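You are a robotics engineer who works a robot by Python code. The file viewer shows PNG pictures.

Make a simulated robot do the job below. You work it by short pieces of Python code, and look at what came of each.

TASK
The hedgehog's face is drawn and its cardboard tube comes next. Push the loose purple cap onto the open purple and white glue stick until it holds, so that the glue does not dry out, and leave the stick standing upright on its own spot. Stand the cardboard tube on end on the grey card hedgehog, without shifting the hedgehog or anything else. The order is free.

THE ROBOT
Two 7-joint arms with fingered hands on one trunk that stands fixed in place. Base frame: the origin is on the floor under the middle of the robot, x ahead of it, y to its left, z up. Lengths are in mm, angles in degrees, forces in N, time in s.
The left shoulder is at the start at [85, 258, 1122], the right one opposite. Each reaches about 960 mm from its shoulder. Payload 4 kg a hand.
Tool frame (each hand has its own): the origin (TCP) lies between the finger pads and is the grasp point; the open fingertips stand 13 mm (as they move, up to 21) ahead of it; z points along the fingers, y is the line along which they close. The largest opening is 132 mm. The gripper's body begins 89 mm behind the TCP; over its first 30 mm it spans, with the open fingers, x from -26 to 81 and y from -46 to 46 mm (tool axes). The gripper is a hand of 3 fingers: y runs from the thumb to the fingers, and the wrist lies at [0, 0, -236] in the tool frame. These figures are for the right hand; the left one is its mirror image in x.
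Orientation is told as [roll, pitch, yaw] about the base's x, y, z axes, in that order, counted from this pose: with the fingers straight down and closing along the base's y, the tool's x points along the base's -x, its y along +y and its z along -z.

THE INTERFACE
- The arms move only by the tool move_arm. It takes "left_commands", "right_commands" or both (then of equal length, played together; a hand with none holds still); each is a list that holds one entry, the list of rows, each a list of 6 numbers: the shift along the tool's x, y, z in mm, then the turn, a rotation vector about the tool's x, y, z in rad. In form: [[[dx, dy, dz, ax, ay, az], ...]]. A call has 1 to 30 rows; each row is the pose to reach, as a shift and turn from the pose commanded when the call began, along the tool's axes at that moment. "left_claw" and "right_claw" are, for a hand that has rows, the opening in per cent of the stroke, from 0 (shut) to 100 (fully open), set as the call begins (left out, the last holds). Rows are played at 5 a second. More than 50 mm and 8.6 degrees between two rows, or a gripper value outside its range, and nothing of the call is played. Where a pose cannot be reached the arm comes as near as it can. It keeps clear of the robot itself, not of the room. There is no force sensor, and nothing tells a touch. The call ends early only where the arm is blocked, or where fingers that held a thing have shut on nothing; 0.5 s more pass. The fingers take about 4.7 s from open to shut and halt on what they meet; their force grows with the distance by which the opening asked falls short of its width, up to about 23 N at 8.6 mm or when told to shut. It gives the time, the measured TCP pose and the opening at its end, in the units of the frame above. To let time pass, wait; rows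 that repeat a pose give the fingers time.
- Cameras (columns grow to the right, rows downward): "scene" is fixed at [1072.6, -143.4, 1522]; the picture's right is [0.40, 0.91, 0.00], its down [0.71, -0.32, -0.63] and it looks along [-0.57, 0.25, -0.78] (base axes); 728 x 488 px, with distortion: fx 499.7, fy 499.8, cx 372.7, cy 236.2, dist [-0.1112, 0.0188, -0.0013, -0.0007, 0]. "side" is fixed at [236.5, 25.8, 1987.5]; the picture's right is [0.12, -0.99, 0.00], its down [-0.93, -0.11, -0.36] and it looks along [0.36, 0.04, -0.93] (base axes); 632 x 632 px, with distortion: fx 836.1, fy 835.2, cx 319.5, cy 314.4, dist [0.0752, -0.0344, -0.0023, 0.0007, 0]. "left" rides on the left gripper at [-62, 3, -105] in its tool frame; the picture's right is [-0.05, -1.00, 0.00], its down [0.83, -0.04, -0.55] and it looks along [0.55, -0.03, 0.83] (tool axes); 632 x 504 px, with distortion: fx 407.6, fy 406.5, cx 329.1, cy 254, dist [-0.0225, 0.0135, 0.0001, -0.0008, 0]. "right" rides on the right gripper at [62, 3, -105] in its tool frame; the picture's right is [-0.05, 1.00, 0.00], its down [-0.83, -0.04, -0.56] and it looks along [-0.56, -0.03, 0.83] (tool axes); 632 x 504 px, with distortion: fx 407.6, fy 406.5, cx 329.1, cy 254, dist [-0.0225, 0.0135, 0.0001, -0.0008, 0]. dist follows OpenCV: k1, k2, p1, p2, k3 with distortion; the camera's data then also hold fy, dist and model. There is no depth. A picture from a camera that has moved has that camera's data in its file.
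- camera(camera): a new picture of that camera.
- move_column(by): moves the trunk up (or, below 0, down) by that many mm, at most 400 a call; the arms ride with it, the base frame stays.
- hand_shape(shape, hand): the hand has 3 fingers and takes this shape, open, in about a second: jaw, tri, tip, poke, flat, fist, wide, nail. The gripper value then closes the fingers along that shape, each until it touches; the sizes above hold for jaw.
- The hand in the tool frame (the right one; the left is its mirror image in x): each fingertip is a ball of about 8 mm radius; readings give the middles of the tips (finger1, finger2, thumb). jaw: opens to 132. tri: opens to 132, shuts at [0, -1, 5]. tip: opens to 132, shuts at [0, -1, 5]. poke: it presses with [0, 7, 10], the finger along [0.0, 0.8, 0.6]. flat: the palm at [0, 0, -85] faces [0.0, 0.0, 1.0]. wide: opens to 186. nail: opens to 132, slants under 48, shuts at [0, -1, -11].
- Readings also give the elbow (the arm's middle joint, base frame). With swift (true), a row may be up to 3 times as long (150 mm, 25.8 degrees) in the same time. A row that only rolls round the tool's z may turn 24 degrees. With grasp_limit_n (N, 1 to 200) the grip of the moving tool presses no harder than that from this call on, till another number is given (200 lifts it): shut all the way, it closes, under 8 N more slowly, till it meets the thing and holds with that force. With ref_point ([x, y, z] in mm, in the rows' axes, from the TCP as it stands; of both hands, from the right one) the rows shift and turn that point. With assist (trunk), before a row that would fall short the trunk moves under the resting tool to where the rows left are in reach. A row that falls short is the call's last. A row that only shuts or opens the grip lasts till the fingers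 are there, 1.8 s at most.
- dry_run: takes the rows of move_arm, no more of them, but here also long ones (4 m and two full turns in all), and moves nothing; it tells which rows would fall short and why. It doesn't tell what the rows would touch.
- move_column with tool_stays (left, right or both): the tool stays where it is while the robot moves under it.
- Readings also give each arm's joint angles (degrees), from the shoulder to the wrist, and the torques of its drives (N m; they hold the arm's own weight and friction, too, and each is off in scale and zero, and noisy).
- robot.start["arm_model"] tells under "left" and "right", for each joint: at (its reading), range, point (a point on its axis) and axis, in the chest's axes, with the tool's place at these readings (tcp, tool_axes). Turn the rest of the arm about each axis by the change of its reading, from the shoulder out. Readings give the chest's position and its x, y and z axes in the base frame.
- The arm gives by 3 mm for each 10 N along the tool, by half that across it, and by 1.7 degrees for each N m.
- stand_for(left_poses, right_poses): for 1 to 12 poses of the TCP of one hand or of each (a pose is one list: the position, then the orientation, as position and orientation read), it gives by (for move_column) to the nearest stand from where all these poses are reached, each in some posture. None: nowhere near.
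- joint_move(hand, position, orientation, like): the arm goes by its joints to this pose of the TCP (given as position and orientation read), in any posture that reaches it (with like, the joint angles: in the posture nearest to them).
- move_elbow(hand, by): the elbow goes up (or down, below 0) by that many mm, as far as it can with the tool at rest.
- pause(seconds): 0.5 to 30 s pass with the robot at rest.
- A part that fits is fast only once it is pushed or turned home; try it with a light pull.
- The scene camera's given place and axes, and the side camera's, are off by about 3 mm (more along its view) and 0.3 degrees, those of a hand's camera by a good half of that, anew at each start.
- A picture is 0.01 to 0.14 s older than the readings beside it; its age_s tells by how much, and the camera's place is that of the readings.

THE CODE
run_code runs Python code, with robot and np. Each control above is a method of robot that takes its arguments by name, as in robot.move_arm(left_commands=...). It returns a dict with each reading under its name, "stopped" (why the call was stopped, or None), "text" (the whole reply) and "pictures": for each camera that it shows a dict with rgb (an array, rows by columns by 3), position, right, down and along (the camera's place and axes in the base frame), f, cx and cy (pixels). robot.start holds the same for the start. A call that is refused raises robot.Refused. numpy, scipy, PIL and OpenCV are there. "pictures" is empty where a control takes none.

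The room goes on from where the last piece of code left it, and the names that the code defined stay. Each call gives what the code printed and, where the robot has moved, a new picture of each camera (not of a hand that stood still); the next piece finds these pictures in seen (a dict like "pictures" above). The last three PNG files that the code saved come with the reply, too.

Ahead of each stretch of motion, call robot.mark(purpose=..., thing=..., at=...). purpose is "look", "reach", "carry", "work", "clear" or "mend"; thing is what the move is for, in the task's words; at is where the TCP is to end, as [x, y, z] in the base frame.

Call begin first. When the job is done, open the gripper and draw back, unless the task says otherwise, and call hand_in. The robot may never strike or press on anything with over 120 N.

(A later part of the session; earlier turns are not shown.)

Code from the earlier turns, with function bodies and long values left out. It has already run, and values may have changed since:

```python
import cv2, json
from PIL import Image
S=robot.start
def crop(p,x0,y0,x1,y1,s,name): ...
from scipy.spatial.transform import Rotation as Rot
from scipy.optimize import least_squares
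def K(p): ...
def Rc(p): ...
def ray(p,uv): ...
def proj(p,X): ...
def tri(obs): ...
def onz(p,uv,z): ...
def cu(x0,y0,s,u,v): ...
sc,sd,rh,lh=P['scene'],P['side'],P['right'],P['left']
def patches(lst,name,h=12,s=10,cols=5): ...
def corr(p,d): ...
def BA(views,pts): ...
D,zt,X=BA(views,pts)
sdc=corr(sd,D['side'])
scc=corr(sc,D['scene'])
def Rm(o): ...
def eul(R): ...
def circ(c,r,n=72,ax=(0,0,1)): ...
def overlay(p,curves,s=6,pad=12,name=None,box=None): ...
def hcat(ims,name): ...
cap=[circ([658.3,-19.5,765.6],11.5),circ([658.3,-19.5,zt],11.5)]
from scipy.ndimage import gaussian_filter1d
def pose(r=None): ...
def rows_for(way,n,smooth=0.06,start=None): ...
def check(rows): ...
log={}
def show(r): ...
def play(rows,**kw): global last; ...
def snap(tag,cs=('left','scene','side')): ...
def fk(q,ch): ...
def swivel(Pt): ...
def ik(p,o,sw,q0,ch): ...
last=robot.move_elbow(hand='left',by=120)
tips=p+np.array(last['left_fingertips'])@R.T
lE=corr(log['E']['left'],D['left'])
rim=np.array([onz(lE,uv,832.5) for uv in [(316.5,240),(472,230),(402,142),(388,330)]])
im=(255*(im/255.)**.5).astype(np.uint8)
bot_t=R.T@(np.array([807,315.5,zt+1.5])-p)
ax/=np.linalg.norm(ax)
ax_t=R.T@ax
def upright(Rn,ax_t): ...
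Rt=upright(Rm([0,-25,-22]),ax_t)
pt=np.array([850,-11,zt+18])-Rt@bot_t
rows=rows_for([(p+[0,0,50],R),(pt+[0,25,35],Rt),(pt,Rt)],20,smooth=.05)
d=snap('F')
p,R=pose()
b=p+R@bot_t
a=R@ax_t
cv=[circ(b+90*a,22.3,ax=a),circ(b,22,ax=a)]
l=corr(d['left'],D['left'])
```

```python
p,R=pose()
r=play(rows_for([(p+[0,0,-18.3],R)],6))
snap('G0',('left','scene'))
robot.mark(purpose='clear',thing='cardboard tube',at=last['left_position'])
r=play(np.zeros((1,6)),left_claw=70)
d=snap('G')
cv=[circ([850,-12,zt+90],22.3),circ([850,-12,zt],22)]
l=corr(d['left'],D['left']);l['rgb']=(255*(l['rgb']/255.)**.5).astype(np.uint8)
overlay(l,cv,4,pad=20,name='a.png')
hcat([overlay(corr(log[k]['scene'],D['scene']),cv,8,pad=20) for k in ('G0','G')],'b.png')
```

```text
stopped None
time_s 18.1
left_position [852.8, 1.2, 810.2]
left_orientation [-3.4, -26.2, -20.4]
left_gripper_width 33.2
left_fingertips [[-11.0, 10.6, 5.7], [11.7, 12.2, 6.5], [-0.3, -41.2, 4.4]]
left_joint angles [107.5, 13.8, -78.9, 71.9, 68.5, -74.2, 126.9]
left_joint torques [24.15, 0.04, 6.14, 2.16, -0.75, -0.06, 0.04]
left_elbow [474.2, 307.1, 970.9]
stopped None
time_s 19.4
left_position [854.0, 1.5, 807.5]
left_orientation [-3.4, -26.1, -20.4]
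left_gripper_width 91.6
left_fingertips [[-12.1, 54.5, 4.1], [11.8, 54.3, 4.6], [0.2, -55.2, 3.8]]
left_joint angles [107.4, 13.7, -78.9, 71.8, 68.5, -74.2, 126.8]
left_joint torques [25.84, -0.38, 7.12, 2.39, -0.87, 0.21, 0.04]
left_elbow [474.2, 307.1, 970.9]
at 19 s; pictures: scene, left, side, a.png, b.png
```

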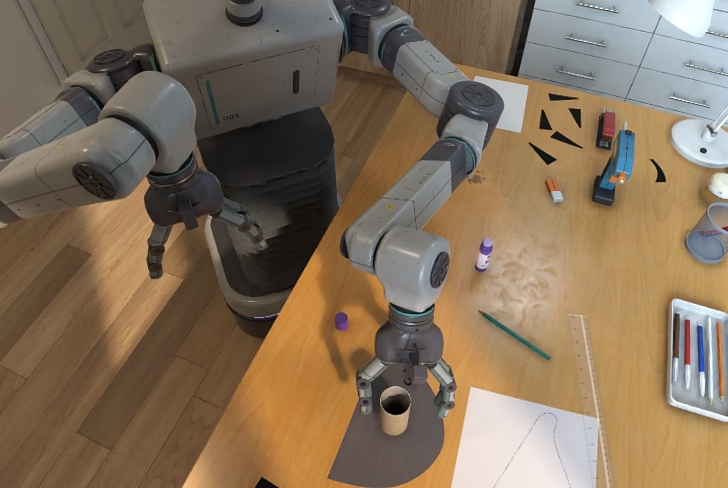

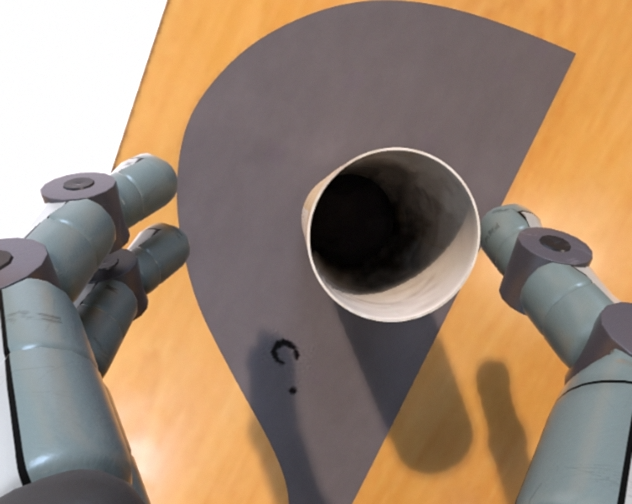

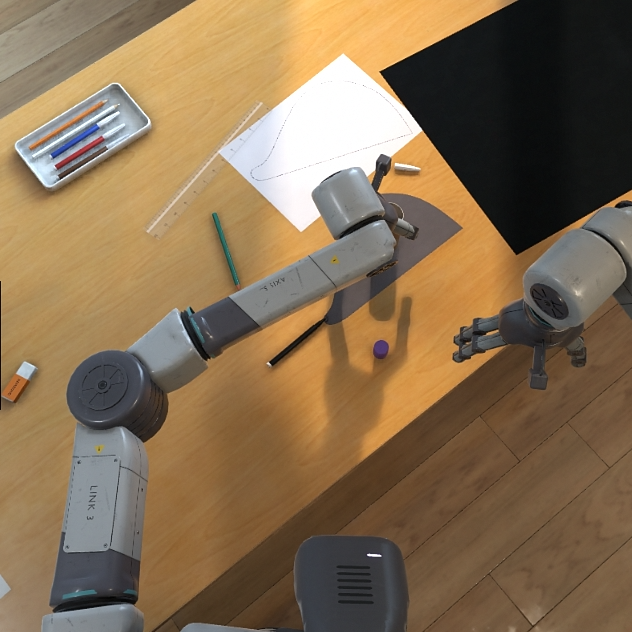

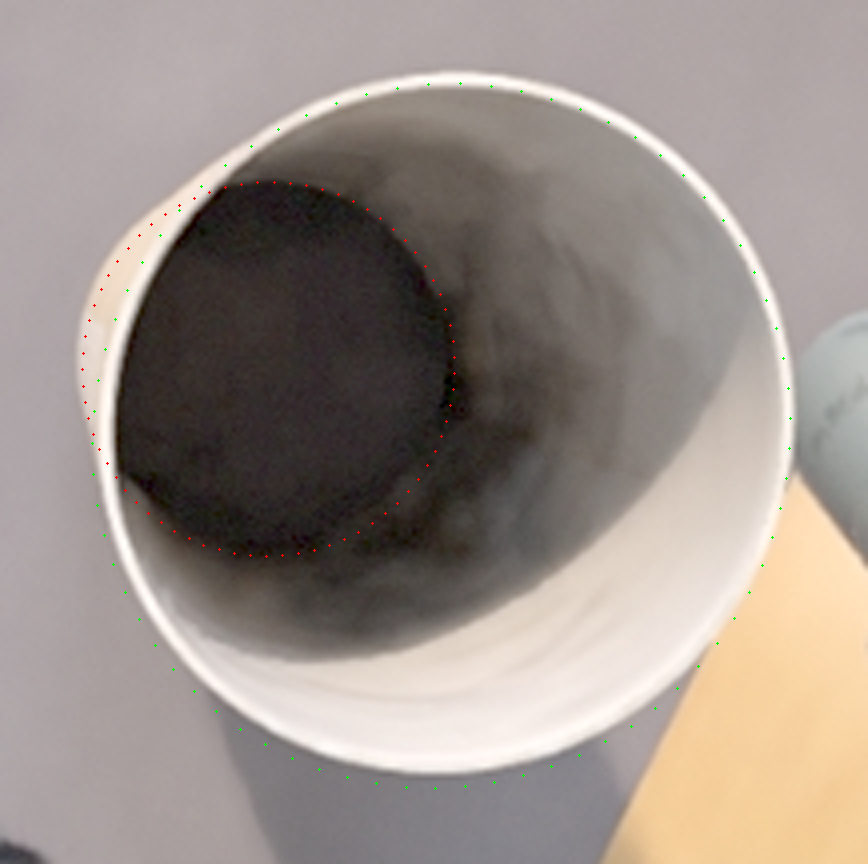

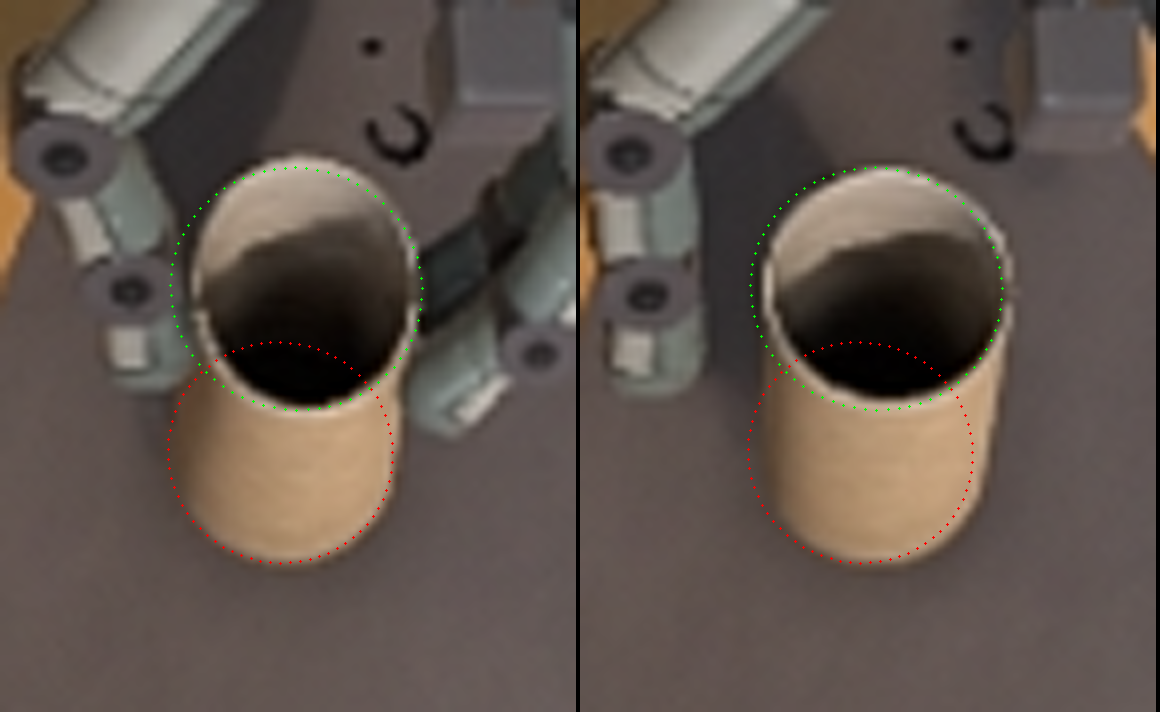

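```python
patches([(log[k]['scene'],(325.1,478)) for k in ('A','E','F','G0','G')]+[(log[k]['side'],(464.2,228.2)) for k in ('A','D','E','F','G')]+[(log[k]['scene'],(398,326)) for k in ('A','E','F','G0','G')]+[(log[k]['side'],(327,319)) for k in ('A','D','E','F','G')],'a.png')
print(last['text'])
p,R=pose();print('wrist',p-236*R[:,2])
print('forearm side',tri([(scc,(341,240)),(sdc,(381,272))]))
```

```text
time_s: 19.4
left_position: [854.0, 1.5, 807.5]
left_orientation: [-3.4, -26.1, -20.4]
left_gripper_width: 91.6
left_shape: jaw
left_fingertips: [[-12.1, 54.5, 4.1], [11.8, 54.3, 4.6], [0.2, -55.2, 3.8]]
left_joint angles: [107.4, 13.7, -78.9, 71.8, 68.5, -74.2, 126.8]
left_joint torques: [25.84, -0.38, 7.12, 2.39, -0.87, 0.21, 0.04]
left_elbow: [474.2, 307.1, 970.9]
right_position: [597.3, -187.4, 968.8]
right_orientation: [0.2, 0.0, 0.1]
right_gripper_width: 131.8
right_shape: jaw
right_fingertips: [[12.3, 73.9, 4.8], [-11.7, 74.2, 4.7], [0.7, -75.8, 4.0]]
right_joint angles: [121.5, 42.6, -69.7, 90.5, -83.2, 115.4, 140.4]
right_joint torques: [19.19, 0.23, 7.68, -1.87, 0.78, 0.11, -0.1]
right_elbow: [403.5, -467.0, 1046.0]
left joints allow a turn about the tool's z of: [300.0, -50.0]
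trunk travel left (down, up): [-64.0, 398.0]
chest position: [109.5, -0.5, 1009.4]
chest axes: [[0.9172, 0.0003, -0.3983], [0.0, 1.0, 0.0009], [0.3983, -0.0008, 0.9172]]
wrist [ 761.73610337   50.74549925 1019.06146668]
forearm side (array([677.3,  -7.9, 998.6]), [6.1, 6.1])
at 19 s; pictures: a.png
```

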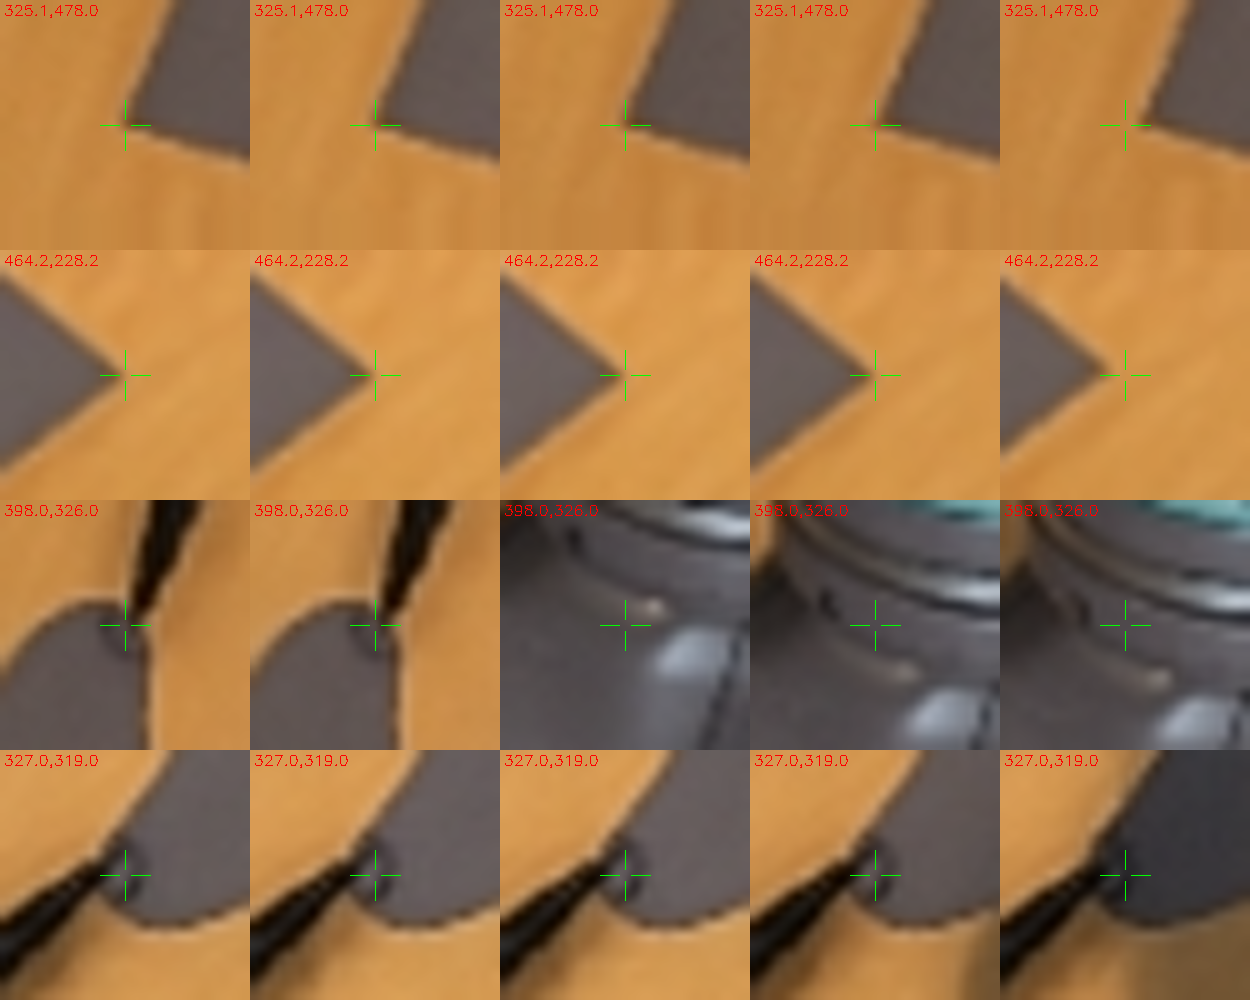

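```python
p,R=pose()
q=p-62*R[:,2]-10*R[:,1]
robot.mark(purpose='clear',thing='cardboard tube',at=q.round(1).tolist())
r=play(rows_for([(q,R)],5))
snap('H',('left',))
rows=rows_for([([745,-8,868],[0,-13,-21]),([657.8,-21.2,808],[0,0,-22])],12,smooth=.12)
t=np.minimum(np.arange(1,13)/8,1);rr=np.zeros((12,6));rr[:,1]=-90*(.5-.5*np.cos(np.pi*t))
dr=robot.dry_run(left_commands=[rows.tolist()],right_commands=[rr.tolist()]);print(dr['text'])
if dr['text'].startswith('every row'):
    robot.mark(purpose='reach',thing='purple cap',at=[657.8,-21.2,762])
    r=play(rows,right_commands=[rr.tolist()],left_claw=27,grasp_limit_n=200)
    d=snap('I')
    overlay(corr(d['left'],D['left']),cap,8,pad=20,name='a.png')
```

```text
stopped None
time_s 20.8
left_position [823.9, 5.5, 865.2]
left_orientation [-3.4, -26.2, -20.4]
left_gripper_width 92.1
left_fingertips [[-12.1, 54.5, 4.1], [11.8, 54.3, 4.6], [0.2, -55.2, 3.8]]
left_joint angles [110.1, 17.1, -75.4, 80.1, 69.8, -80.7, 130.3]
left_joint torques [25.24, 0.09, 7.45, 1.58, -0.81, 0.08, 0.04]
left_elbow [470.6, 329.6, 983.8]
every row is in reach
left fingertips at the last pose, as now bent (base frame): [[691.0, 23.0, 803.0], [669.0, 32.0, 803.0], [639.0, -73.0, 804.0]]
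right fingertips at the last pose, as now bent (base frame): [[585.0, -202.0, 966.0], [609.0, -202.0, 966.0], [597.0, -351.0, 967.0]]
stopped None
time_s 24.3
left_position [659.0, -21.4, 808.3]
left_orientation [-0.4, 0.0, -21.9]
left_gripper_width 34.7
left_fingertips [[-11.7, 26.0, 4.9], [12.2, 25.2, 5.2], [-0.1, -26.4, 3.8]]
left_joint angles [108.1, 14.5, -77.0, 92.0, 85.4, -101.3, 144.5]
left_joint torques [23.07, -1.03, 7.91, 1.45, -0.71, -0.21, 0.03]
left_elbow [472.2, 313.4, 979.0]
at 24 s; pictures: scene, right, left, side, a.png
```

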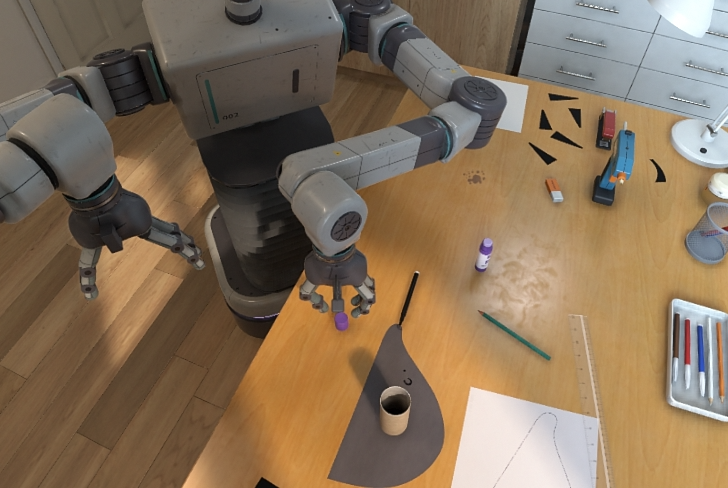

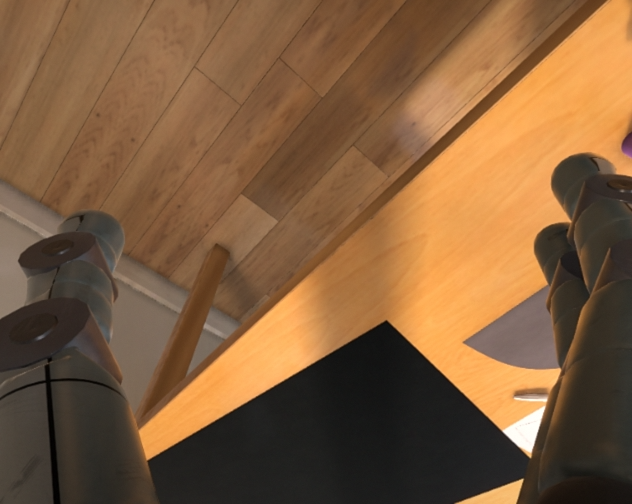

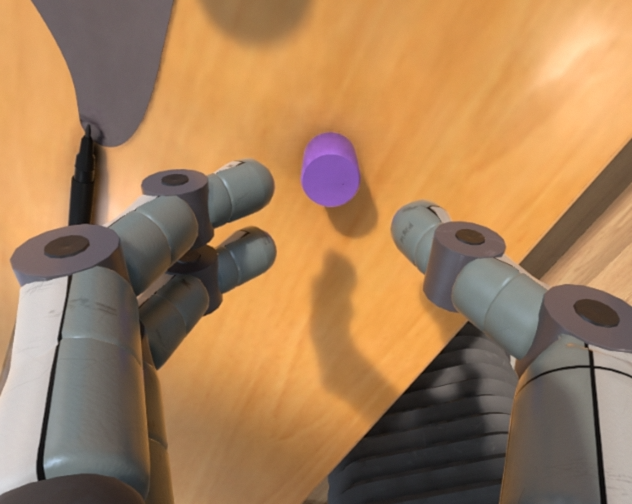

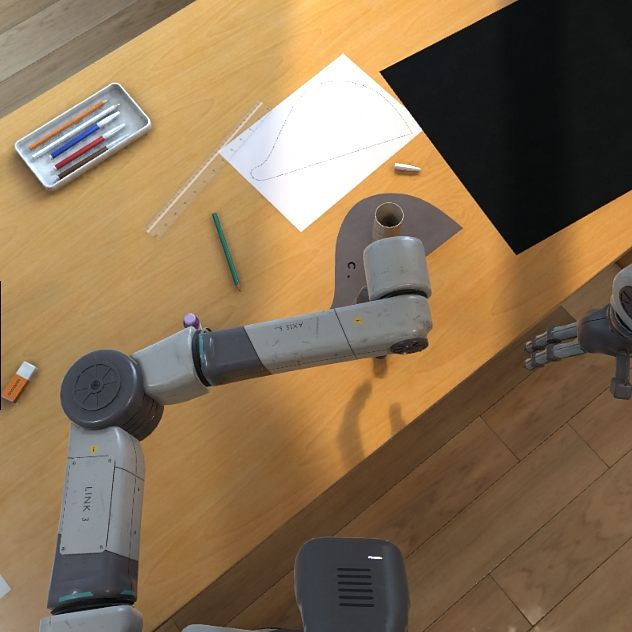

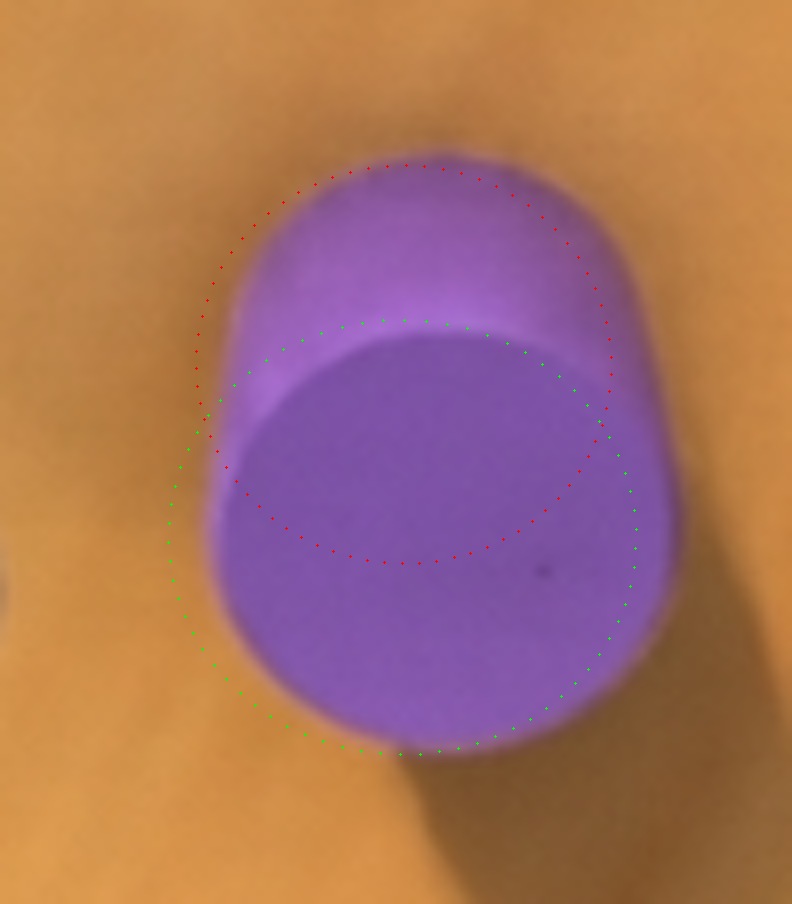

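```python
from scipy.ndimage import map_coordinates
def toolcam(d):
    p,R=pose(d['r']);l=d['left'];q=dict(l)
    q['position']=R.T@(l['position']-p)
    for k in('right','down','along'): q[k]=R.T@l[k]
    return q
log['S']={'r':S,'left':lh}
for k in log:
    q=toolcam(log[k]);print(k,q['position'].round(1),q['right'].round(4),q['along'].round(4))
def edge(img,pt,nrm,w=5,mode='col'):
    s=np.arange(-w,w+.01,.25);tg=np.array([-nrm[1],nrm[0]])
    pr=0
    for o in(-1,0,1):
        xy=pt+np.outer(s,nrm)+o*tg
        pr=pr+np.array([map_coordinates(img[...,c],[xy[:,1],xy[:,0]],order=1,mode='nearest') for c in range(img.shape[2])]).T/3
    g=np.linalg.norm(gaussian_filter1d(pr,3,axis=0,order=1,mode='nearest'),axis=1)*4
    i=int(np.argmax(g[1:-1]))+1
    den=g[i-1]-2*g[i]+g[i+1];o=.5*(g[i-1]-g[i+1])/den if den<0 else 0
    return pt+nrm*(s[i]+np.clip(o,-1,1)*.25),g[i]
```

```text
A [ -62.2    3.6 -104.8] [-5.190e-02 -9.986e-01 -7.000e-04] [ 0.5559 -0.0295  0.8308]
B [ -62.3    4.5 -105.7] [-5.320e-02 -9.986e-01 -1.000e-04] [ 0.5535 -0.0296  0.8324]
C [ -62.3    3.  -105.8] [-0.0514 -0.9987 -0.0025] [ 0.5535 -0.0306  0.8323]
D [ -62.3    3.1 -106.5] [-5.140e-02 -9.986e-01  2.000e-04] [ 0.5555 -0.0284  0.831 ]
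E [ -61.5    3.4 -105.4] [-0.0516 -0.9987 -0.0011] [ 0.5533 -0.0295  0.8325]
E2 [ -61.5    3.4 -105.4] [-0.0516 -0.9987 -0.0011] [ 0.5533 -0.0295  0.8325]
F [ -61.8    4.1 -104.8] [-5.350e-02 -9.985e-01  3.000e-04] [ 0.5539 -0.0295  0.8322]
G0 [ -62.4    3.6 -104.6] [-5.540e-02 -9.985e-01  2.000e-04] [ 0.5546 -0.0305  0.8315]
G [ -63.     3.7 -106.9] [-0.0529 -0.9986  0.0014] [ 0.5526 -0.0282  0.8329]
H [ -62.8    4.4 -107. ] [-0.0529 -0.9987  0.0019] [ 0.5556 -0.0279  0.831 ]
I [ -62.1    3.1 -106.2] [-0.0494 -0.9989  0.0021] [ 0.5537 -0.0258  0.8323]
S [ -60.4    2.7 -105.2] [-5.460e-02 -9.985e-01  5.000e-04] [ 0.5515 -0.0298  0.8336]
at 24 s; pictures: none, as the robot has not moved
```

```python
TC=[toolcam(log[k]) for k in log if k not in('E2',)]
TN=dict(lh);TN.pop('rgb')
for k in('position','right','down','along'): TN[k]=np.mean([q[k] for q in TC],0)
print(TN)
def lab(rgb): return cv2.cvtColor(rgb,cv2.COLOR_RGB2YCrCb).astype(float)
obs=[];vis=[]
for k in ['S','A','B','D','G','H','I']:
    d=log[k];img=lab(d['left']['rgb']);v=cv2.resize(d['left']['rgb'],None,fx=3,fy=3,interpolation=cv2.INTER_CUBIC)
    for j,tp in enumerate(d['r']['left_fingertips']):
        tp=np.array(tp);c=proj(TN,tp)[0];rp=8*407/((tp-TN['position'])@TN['along'])
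        a0,a1=[(-85,50),(-70,50),(150,270)][j]
        if k=='S':a0,a1=[(-90,10),(-60,10),(170,270)][j]
        E=[]
        for a in np.radians(np.arange(a0,a1,6)):
            n=np.array([np.cos(a),np.sin(a)]);e,g=edge(img,c+rp*n,n,9);E.append(e)
            cv2.circle(v,(int(e[0]*3+1),int(e[1]*3+1)),1,(255,0,0),-1)
        dirs=np.array([ray(TN,e)[1] for e in E])@Rc(TN).T
        obs.append((k,j,tp,dirs))
    vis.append(v[420:880,100:1800])
Image.fromarray(np.vstack([vis[i] for i in (1,3,6)])).save('a.png')
def f(x):
    q=corr(TN,x[:6]);r=list(x[:6]/np.array([1,1,1.7,.1,.1,.1]))+[(x[6]-8)/.5,(x[7]-8)/.7]
    for i,(k,j,tp,dirs) in enumerate(obs):
        e=x[8+3*i:11+3*i];r+=list(e/.4)
        c=Rc(q)@(tp+e-q['position'])
        r+=list((np.linalg.norm(np.cross(dirs,c),axis=1)-x[6+(j==2)])/.25)
    return np.array(r)
s=least_squares(f,np.r_[np.zeros(6),8,8,np.zeros(3*len(obs))],loss='soft_l1');print(s.x[:8].round(2),s.cost,np.sqrt(np.diag(np.linalg.inv(s.jac.T@s.jac)))[:8].round(2));print(s.x[8:].reshape(-1,9).round(1))
DL=s.x[:6].copy()
```

```text
{'position': array([ -62.12703958,    3.56496404, -105.72515673]), 'right': array([-5.25742891e-02, -9.98635633e-01,  1.95054793e-04]), 'down': array([ 0.83087654, -0.04384703, -0.55471536]), 'along': array([ 0.55396572, -0.02901389,  0.83204897]), 'f': 407.6, 'cx': 329.1, 'cy': 254.0, 'fy': 406.5, 'dist': array([-0.0225,  0.0135,  0.0001, -0.0008,  0.    ]), 'model': 'radial', 'age_s': 0.037}
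[-0.81 -0.29  0.13 -0.01 -0.01  0.12  7.73  8.61] 82.4420595444042 [0.3  0.25 0.42 0.1  0.1  0.12 0.07 0.15]
[[ 0.1  0.5 -0.2 -0.7  0.5 -0.  -0.4 -0.   0.1]
 [ 0.4 -0.1 -0.1  0.4  0.4 -0.3  0.2 -0.6 -0.2]
 [ 0.6 -0.  -0.1  0.4  0.5 -0.3  0.  -0.8 -0.2]
 [ 0.8 -0.  -0.1 -0.2  0.1  0.2  0.2  0.1 -0.1]
 [ 0.2 -0.4 -0.  -0.2 -0.4  0.2 -0.8  0.5  0.3]
 [ 0.2 -0.5 -0.  -0.3 -0.5  0.3 -0.3  0.6  0.4]
 [ 0.  -0.3  0.  -0.5  0.4  0.2 -0.2 -0.2  0.1]]
at 24 s; pictures: a.png
```

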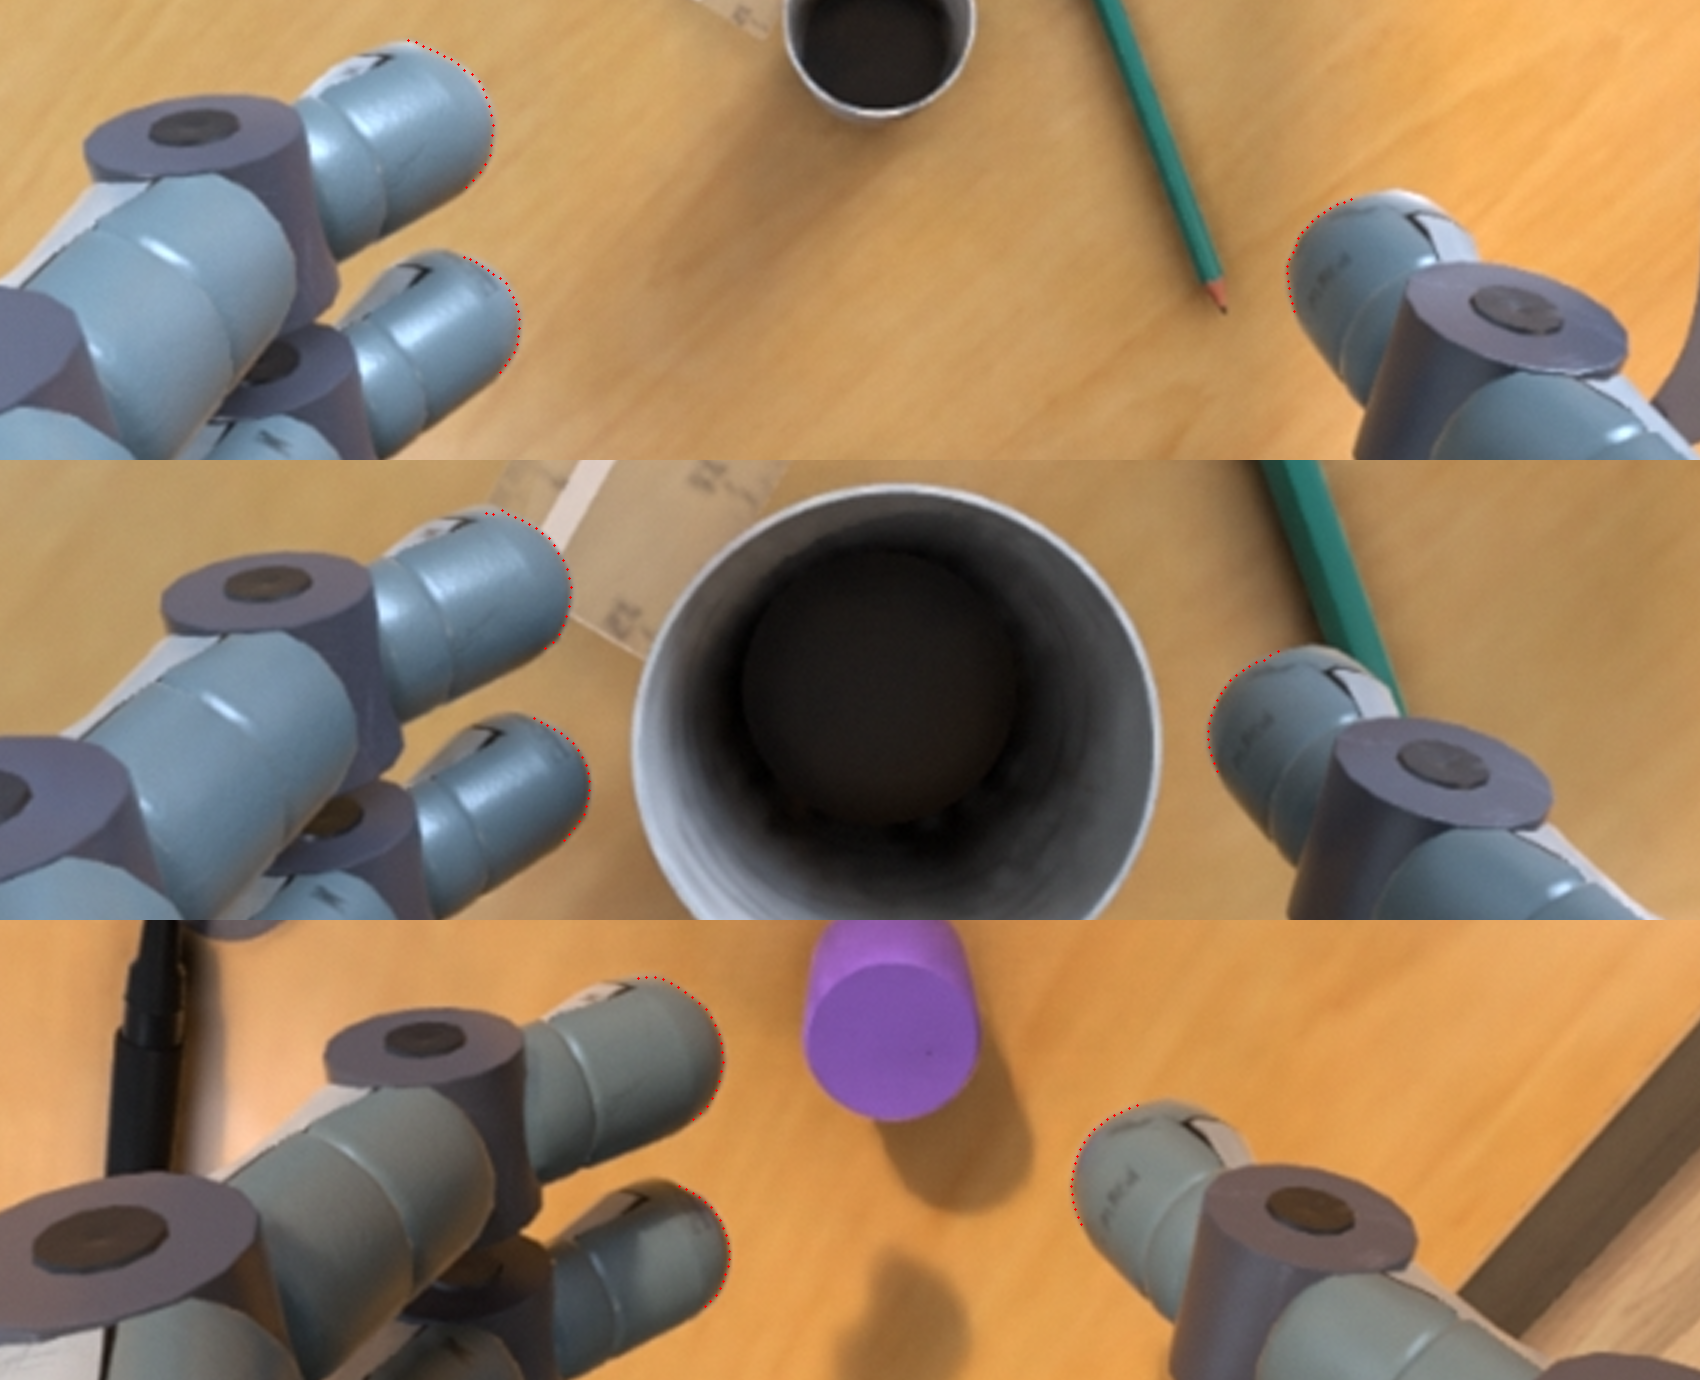

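```python
def toolpose(d):
    p1,R1=pose(d['r']);l=d['left']
    R2=Rc(l).T@Rc(TN);p2=l['position']-R2@TN['position']
    return (p1+p2)/2,Rot.from_matrix([R1,R2]).mean().as_matrix()
def wcam(d,dl=None,e=None):
    p,R=toolpose(d) if 'tp' not in d else d['tp']
    d['tp']=(p,R)
    if e is not None: p=p+e[:3];R=Rot.from_rotvec(np.radians(e[3:6])).as_matrix()@R
    t=corr(TN,DL if dl is None else dl);q=dict(t);q['rgb']=d['left']['rgb']
    q['position']=p+R@t['position']
    for k in('right','down','along'): q[k]=R@t[k]
    return q
def arc(cam,c,r,a0,a1,n=25,ax=(0,0,1)):
    # angles measured from the side that faces the camera
    ax=np.array(ax,float);ax/=np.linalg.norm(ax);v=cam['position']-c;v=v-ax*(v@ax);v/=np.linalg.norm(v);w=np.cross(ax,v)
    t=np.radians(np.linspace(a0,a1,n));return np.array(c,float)+r*(np.outer(np.cos(t),v)+np.outer(np.sin(t),w))
def edges_on(cam,curve,w,img=None):
    img=lab(cam['rgb']) if img is None else img
    U=proj(cam,curve);T=np.gradient(U,axis=0);T/=np.linalg.norm(T,axis=1)[:,None]
    return np.array([edge(img,u,np.array([-t[1],t[0]]),w)[0] for u,t in zip(U,T)])
def cdirs(cam,uv):
    xy=cv2.undistortPointsIter(np.array(uv,float).reshape(-1,1,2),K(cam),np.array(cam['dist'],float),None,None,(3,50,1e-9))[:,0]
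    return np.c_[xy,np.ones(len(xy))]
def circ_res(cam,dirs,c,r,ax=(0,0,1.)):
    ax=np.array(ax,float);ax=ax/np.linalg.norm(ax)
    dw=dirs@Rc(cam);o=cam['position'];t=((c-o)@ax)/(dw@ax);X=o+dw*t[:,None]
    return (np.linalg.norm(X-c,axis=1)-r)*cam['f']/t
def drawpts(rgb,sets,s=8,pad=10,box=None):
    A=np.vstack(sets);H,W=rgb.shape[:2]
    x0,y0=np.maximum(A.min(0)-pad,0).astype(int);x1,y1=np.minimum(A.max(0)+pad,[W,H]).astype(int)
    if box: x0,y0,x1,y1=box
    im=cv2.resize(rgb[y0:y1,x0:x1],None,fx=s,fy=s,interpolation=cv2.INTER_CUBIC)
    cols=[(0,255,0),(255,0,0),(0,255,255),(255,255,0),(255,128,0),(0,0,255)]
    for i,u in enumerate(sets):
        for a in u: cv2.circle(im,(int(round((a[0]-x0+.5)*s-.5)),int(round((a[1]-y0+.5)*s-.5))),1,cols[i%6],-1)
    return im
cI=wcam(log['I'])
x=np.array([657.8,-21,11.6,24.5])
for w in (5,3,2):
    c0=np.r_[x[:2],zt];c1=np.r_[x[:2],zt+x[3]]
    E0=edges_on(cI,arc(cI,c0,x[2],-75,75),w);E1=edges_on(cI,arc(cI,c1,x[2],-180,170,48),w)
    d0,d1=cdirs(cI,E0),cdirs(cI,E1)
    s=least_squares(lambda x:np.r_[circ_res(cI,d0,np.r_[x[:2],zt],x[2]),circ_res(cI,d1,np.r_[x[:2],zt+x[3]],x[2])],x,loss='soft_l1',f_scale=.3);x=s.x
print('cap',x.round(2),np.std(s.fun))
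p,R=toolpose(log['I']);print(p,eul(R),'cap in tool',R.T@(np.r_[x[:2],zt]-p))
Image.fromarray(drawpts(cI['rgb'],[E0,E1])).save('a.png')
sx=np.array([651.3,268.8])
def stick_curves(cam,sx,g):
    return [arc(cam,np.r_[sx,z],r,-a,a) for z,r,a in g]
g=[(zt,11.6,75),(zt+7,11.6,70),(zt+54,11.6,70),(zt+63,11.6,70),(zt+63,10,60),(zt+73,10,60),(zt+73,9,70),(zt+79,8.7,175)]
hcat([overlay(wcam(log[k]),stick_curves(wcam(log[k]),sx,g),9,pad=6) for k in 'ABC'],'b.png')
Image.fromarray(log['H']['left']['rgb']).save('c.png')
```

```text
cap [658.21 -20.73  10.94  26.8 ] 0.5477451269053898
[659.01523398 -21.43519669 808.53301685] [-3.46319824e-01 -1.31403416e-02 -2.19890198e+01] cap in tool [ 1.02140334  0.75427238 66.9774894 ]
at 24 s; pictures: a.png, b.png, c.png
```

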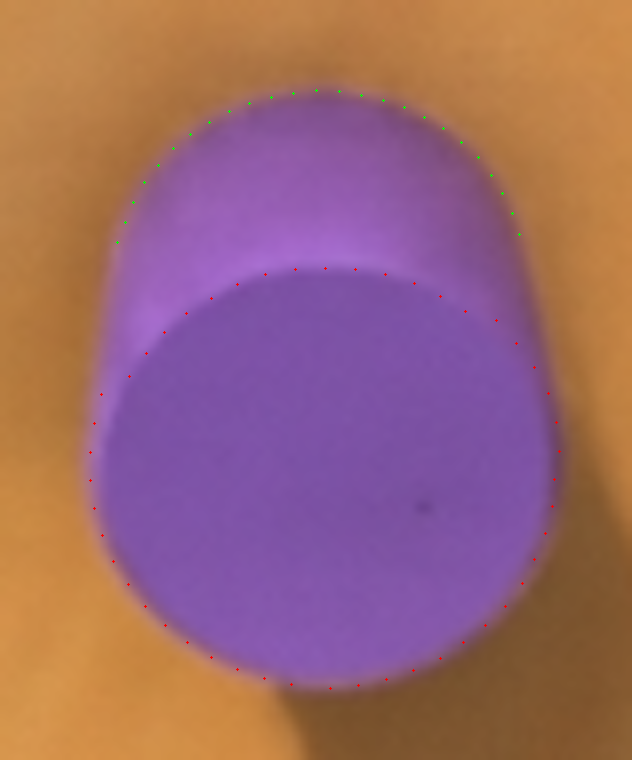

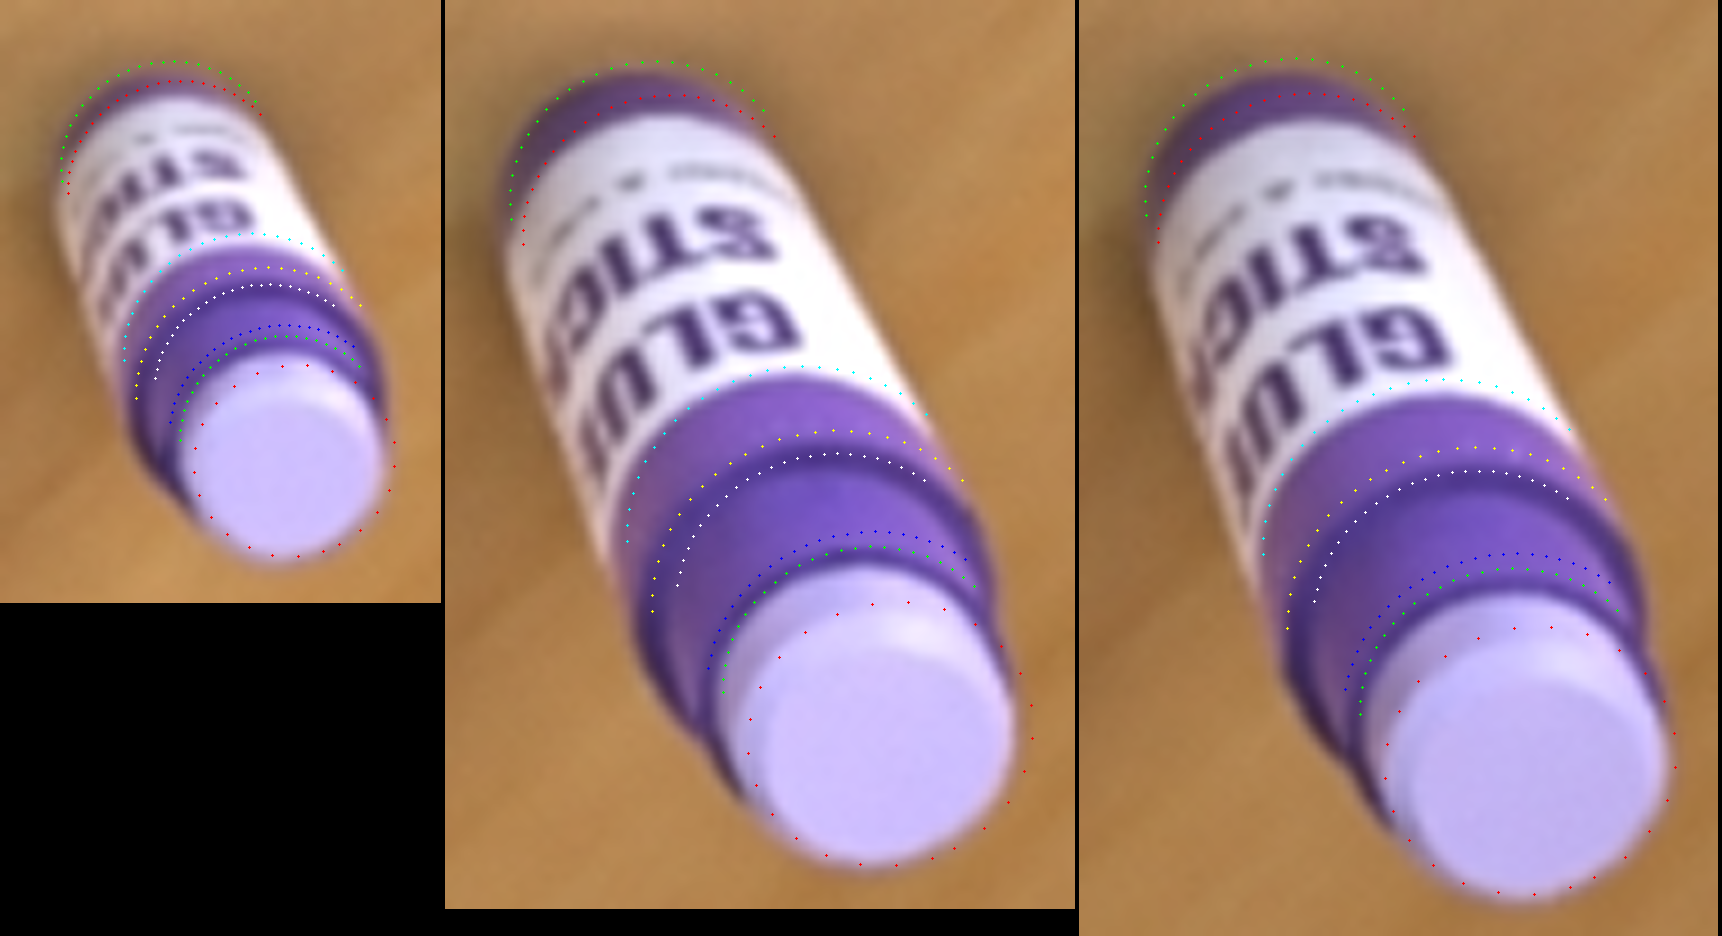

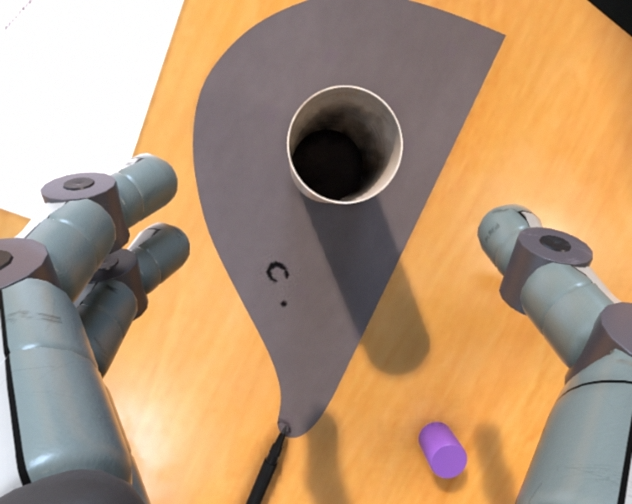

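```python
cH=wcam(log['H'])
x=np.array([658.2,-20.7,11.2,25.5,zt])
for w in (4,2.5,2):
    DD=[]
    for c in (cH,cI):
        DD.append((c,cdirs(c,edges_on(c,arc(c,np.r_[x[:2],x[4]],x[2],-75,75),w)),cdirs(c,edges_on(c,arc(c,np.r_[x[:2],x[4]+x[3]],x[2],100,260),w))))
    s=least_squares(lambda x:np.concatenate([np.r_[circ_res(c,a,np.r_[x[:2],x[4]],x[2]),circ_res(c,b,np.r_[x[:2],x[4]+x[3]],x[2])] for c,a,b in DD]),x,loss='soft_l1',f_scale=.3);x=s.x
print(x.round(2),np.std(s.fun))
if abs(x[4]-zt)<3:
    p,R=toolpose(log['I']);Rt=Rm([0,0,-22])
    tgt=np.r_[x[:2],x[4]+21]-2.15*Rt[:,1]
    r=play(rows_for([(tgt,Rt)],7,start=(p,R)),left_claw=19)
    d=snap('J');cJ=wcam(d)
    overlay(cJ,[circ(np.r_[x[:2],x[4]],x[2]),circ(np.r_[x[:2],x[4]+x[3]],x[2])],5,pad=50,name='a.png')
capx=x.copy()
```

```text
[657.31 -20.28  11.47  24.87 740.4 ] 0.27619050426299185
stopped None
time_s 26.1
left_position [657.2, -24.1, 761.7]
left_orientation [0.2, -0.1, -21.9]
left_gripper_width 24.7
left_fingertips [[-12.0, 20.1, 4.6], [11.2, 19.9, 5.4], [0.0, -22.8, 4.6]]
left_joint angles [105.2, 14.9, -80.6, 92.8, 82.3, -97.7, 144.8]
left_joint torques [22.67, -1.03, 7.94, 1.68, -0.85, -0.08, 0.05]
left_elbow [474.6, 313.7, 954.8]
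at 26 s; pictures: scene, left, side, a.png
```

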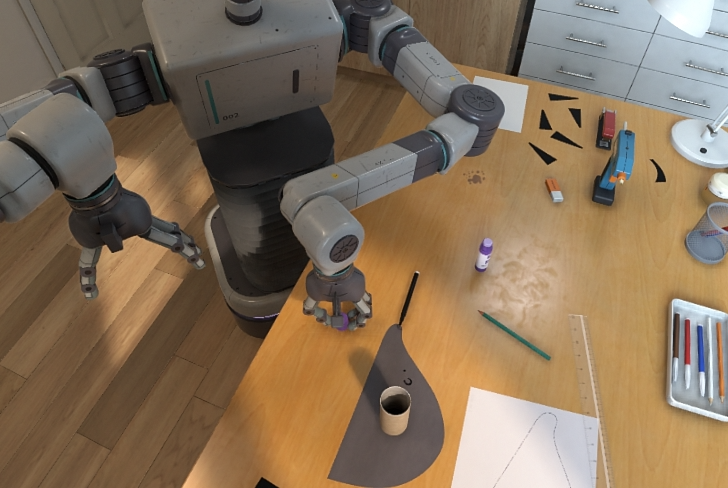

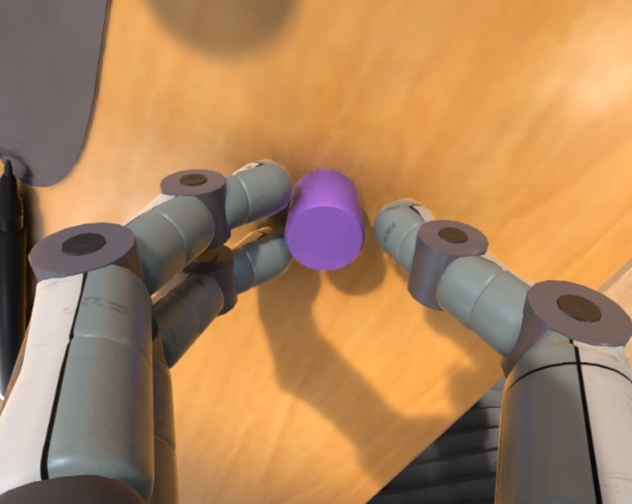

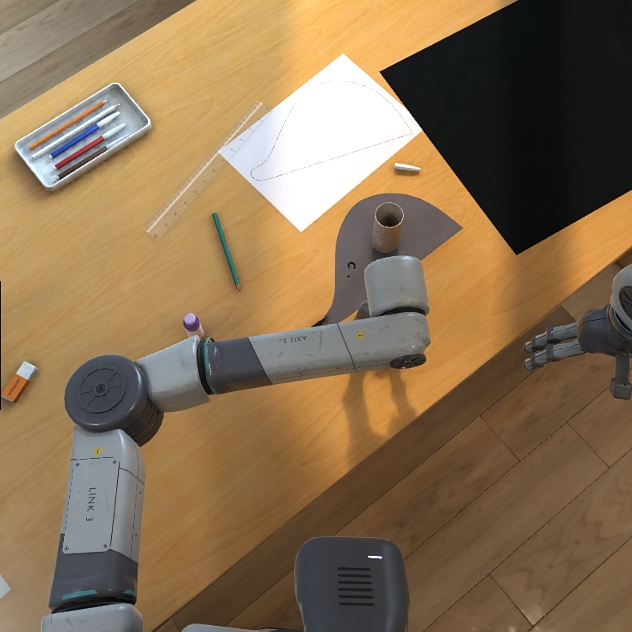

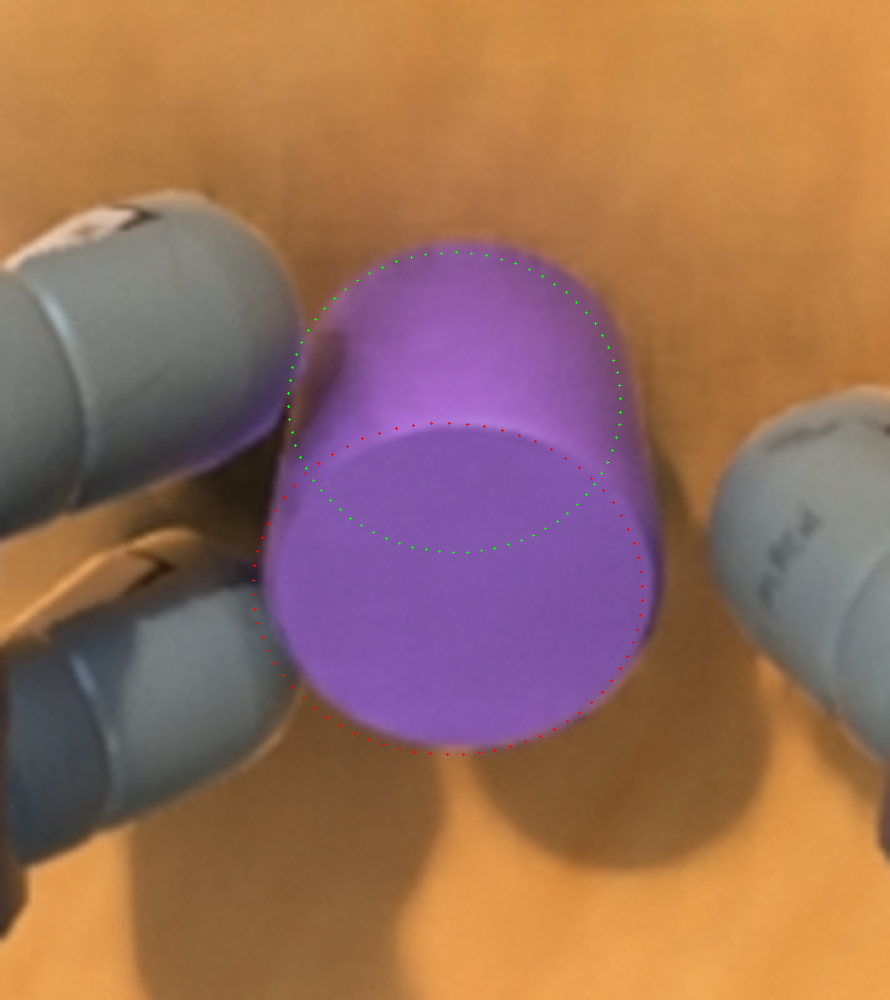

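```python
r=play(np.zeros((1,6)),left_claw=0)
d=snap('K')
hcat([overlay(wcam(log[k]),[circ(np.r_[x[:2],x[4]],x[2]),circ(np.r_[x[:2],x[4]+x[3]],x[2])],6,box=(260,150,400,290)) for k in 'JK'],'a.png')
```

```text
stopped None
time_s 27.3
left_position [657.3, -24.2, 761.8]
left_orientation [0.2, -0.1, -21.9]
left_gripper_width 16.7
left_fingertips [[-12.0, 16.4, 5.3], [12.3, 15.0, 4.3], [0.0, -14.1, 2.6]]
left_joint angles [105.2, 14.9, -80.6, 92.8, 82.3, -97.7, 144.8]
left_joint torques [22.26, -0.63, 7.6, 2.25, -0.76, -0.2, 0.08]
left_elbow [474.6, 313.7, 954.8]
at 27 s; pictures: scene, left, side, a.png
```

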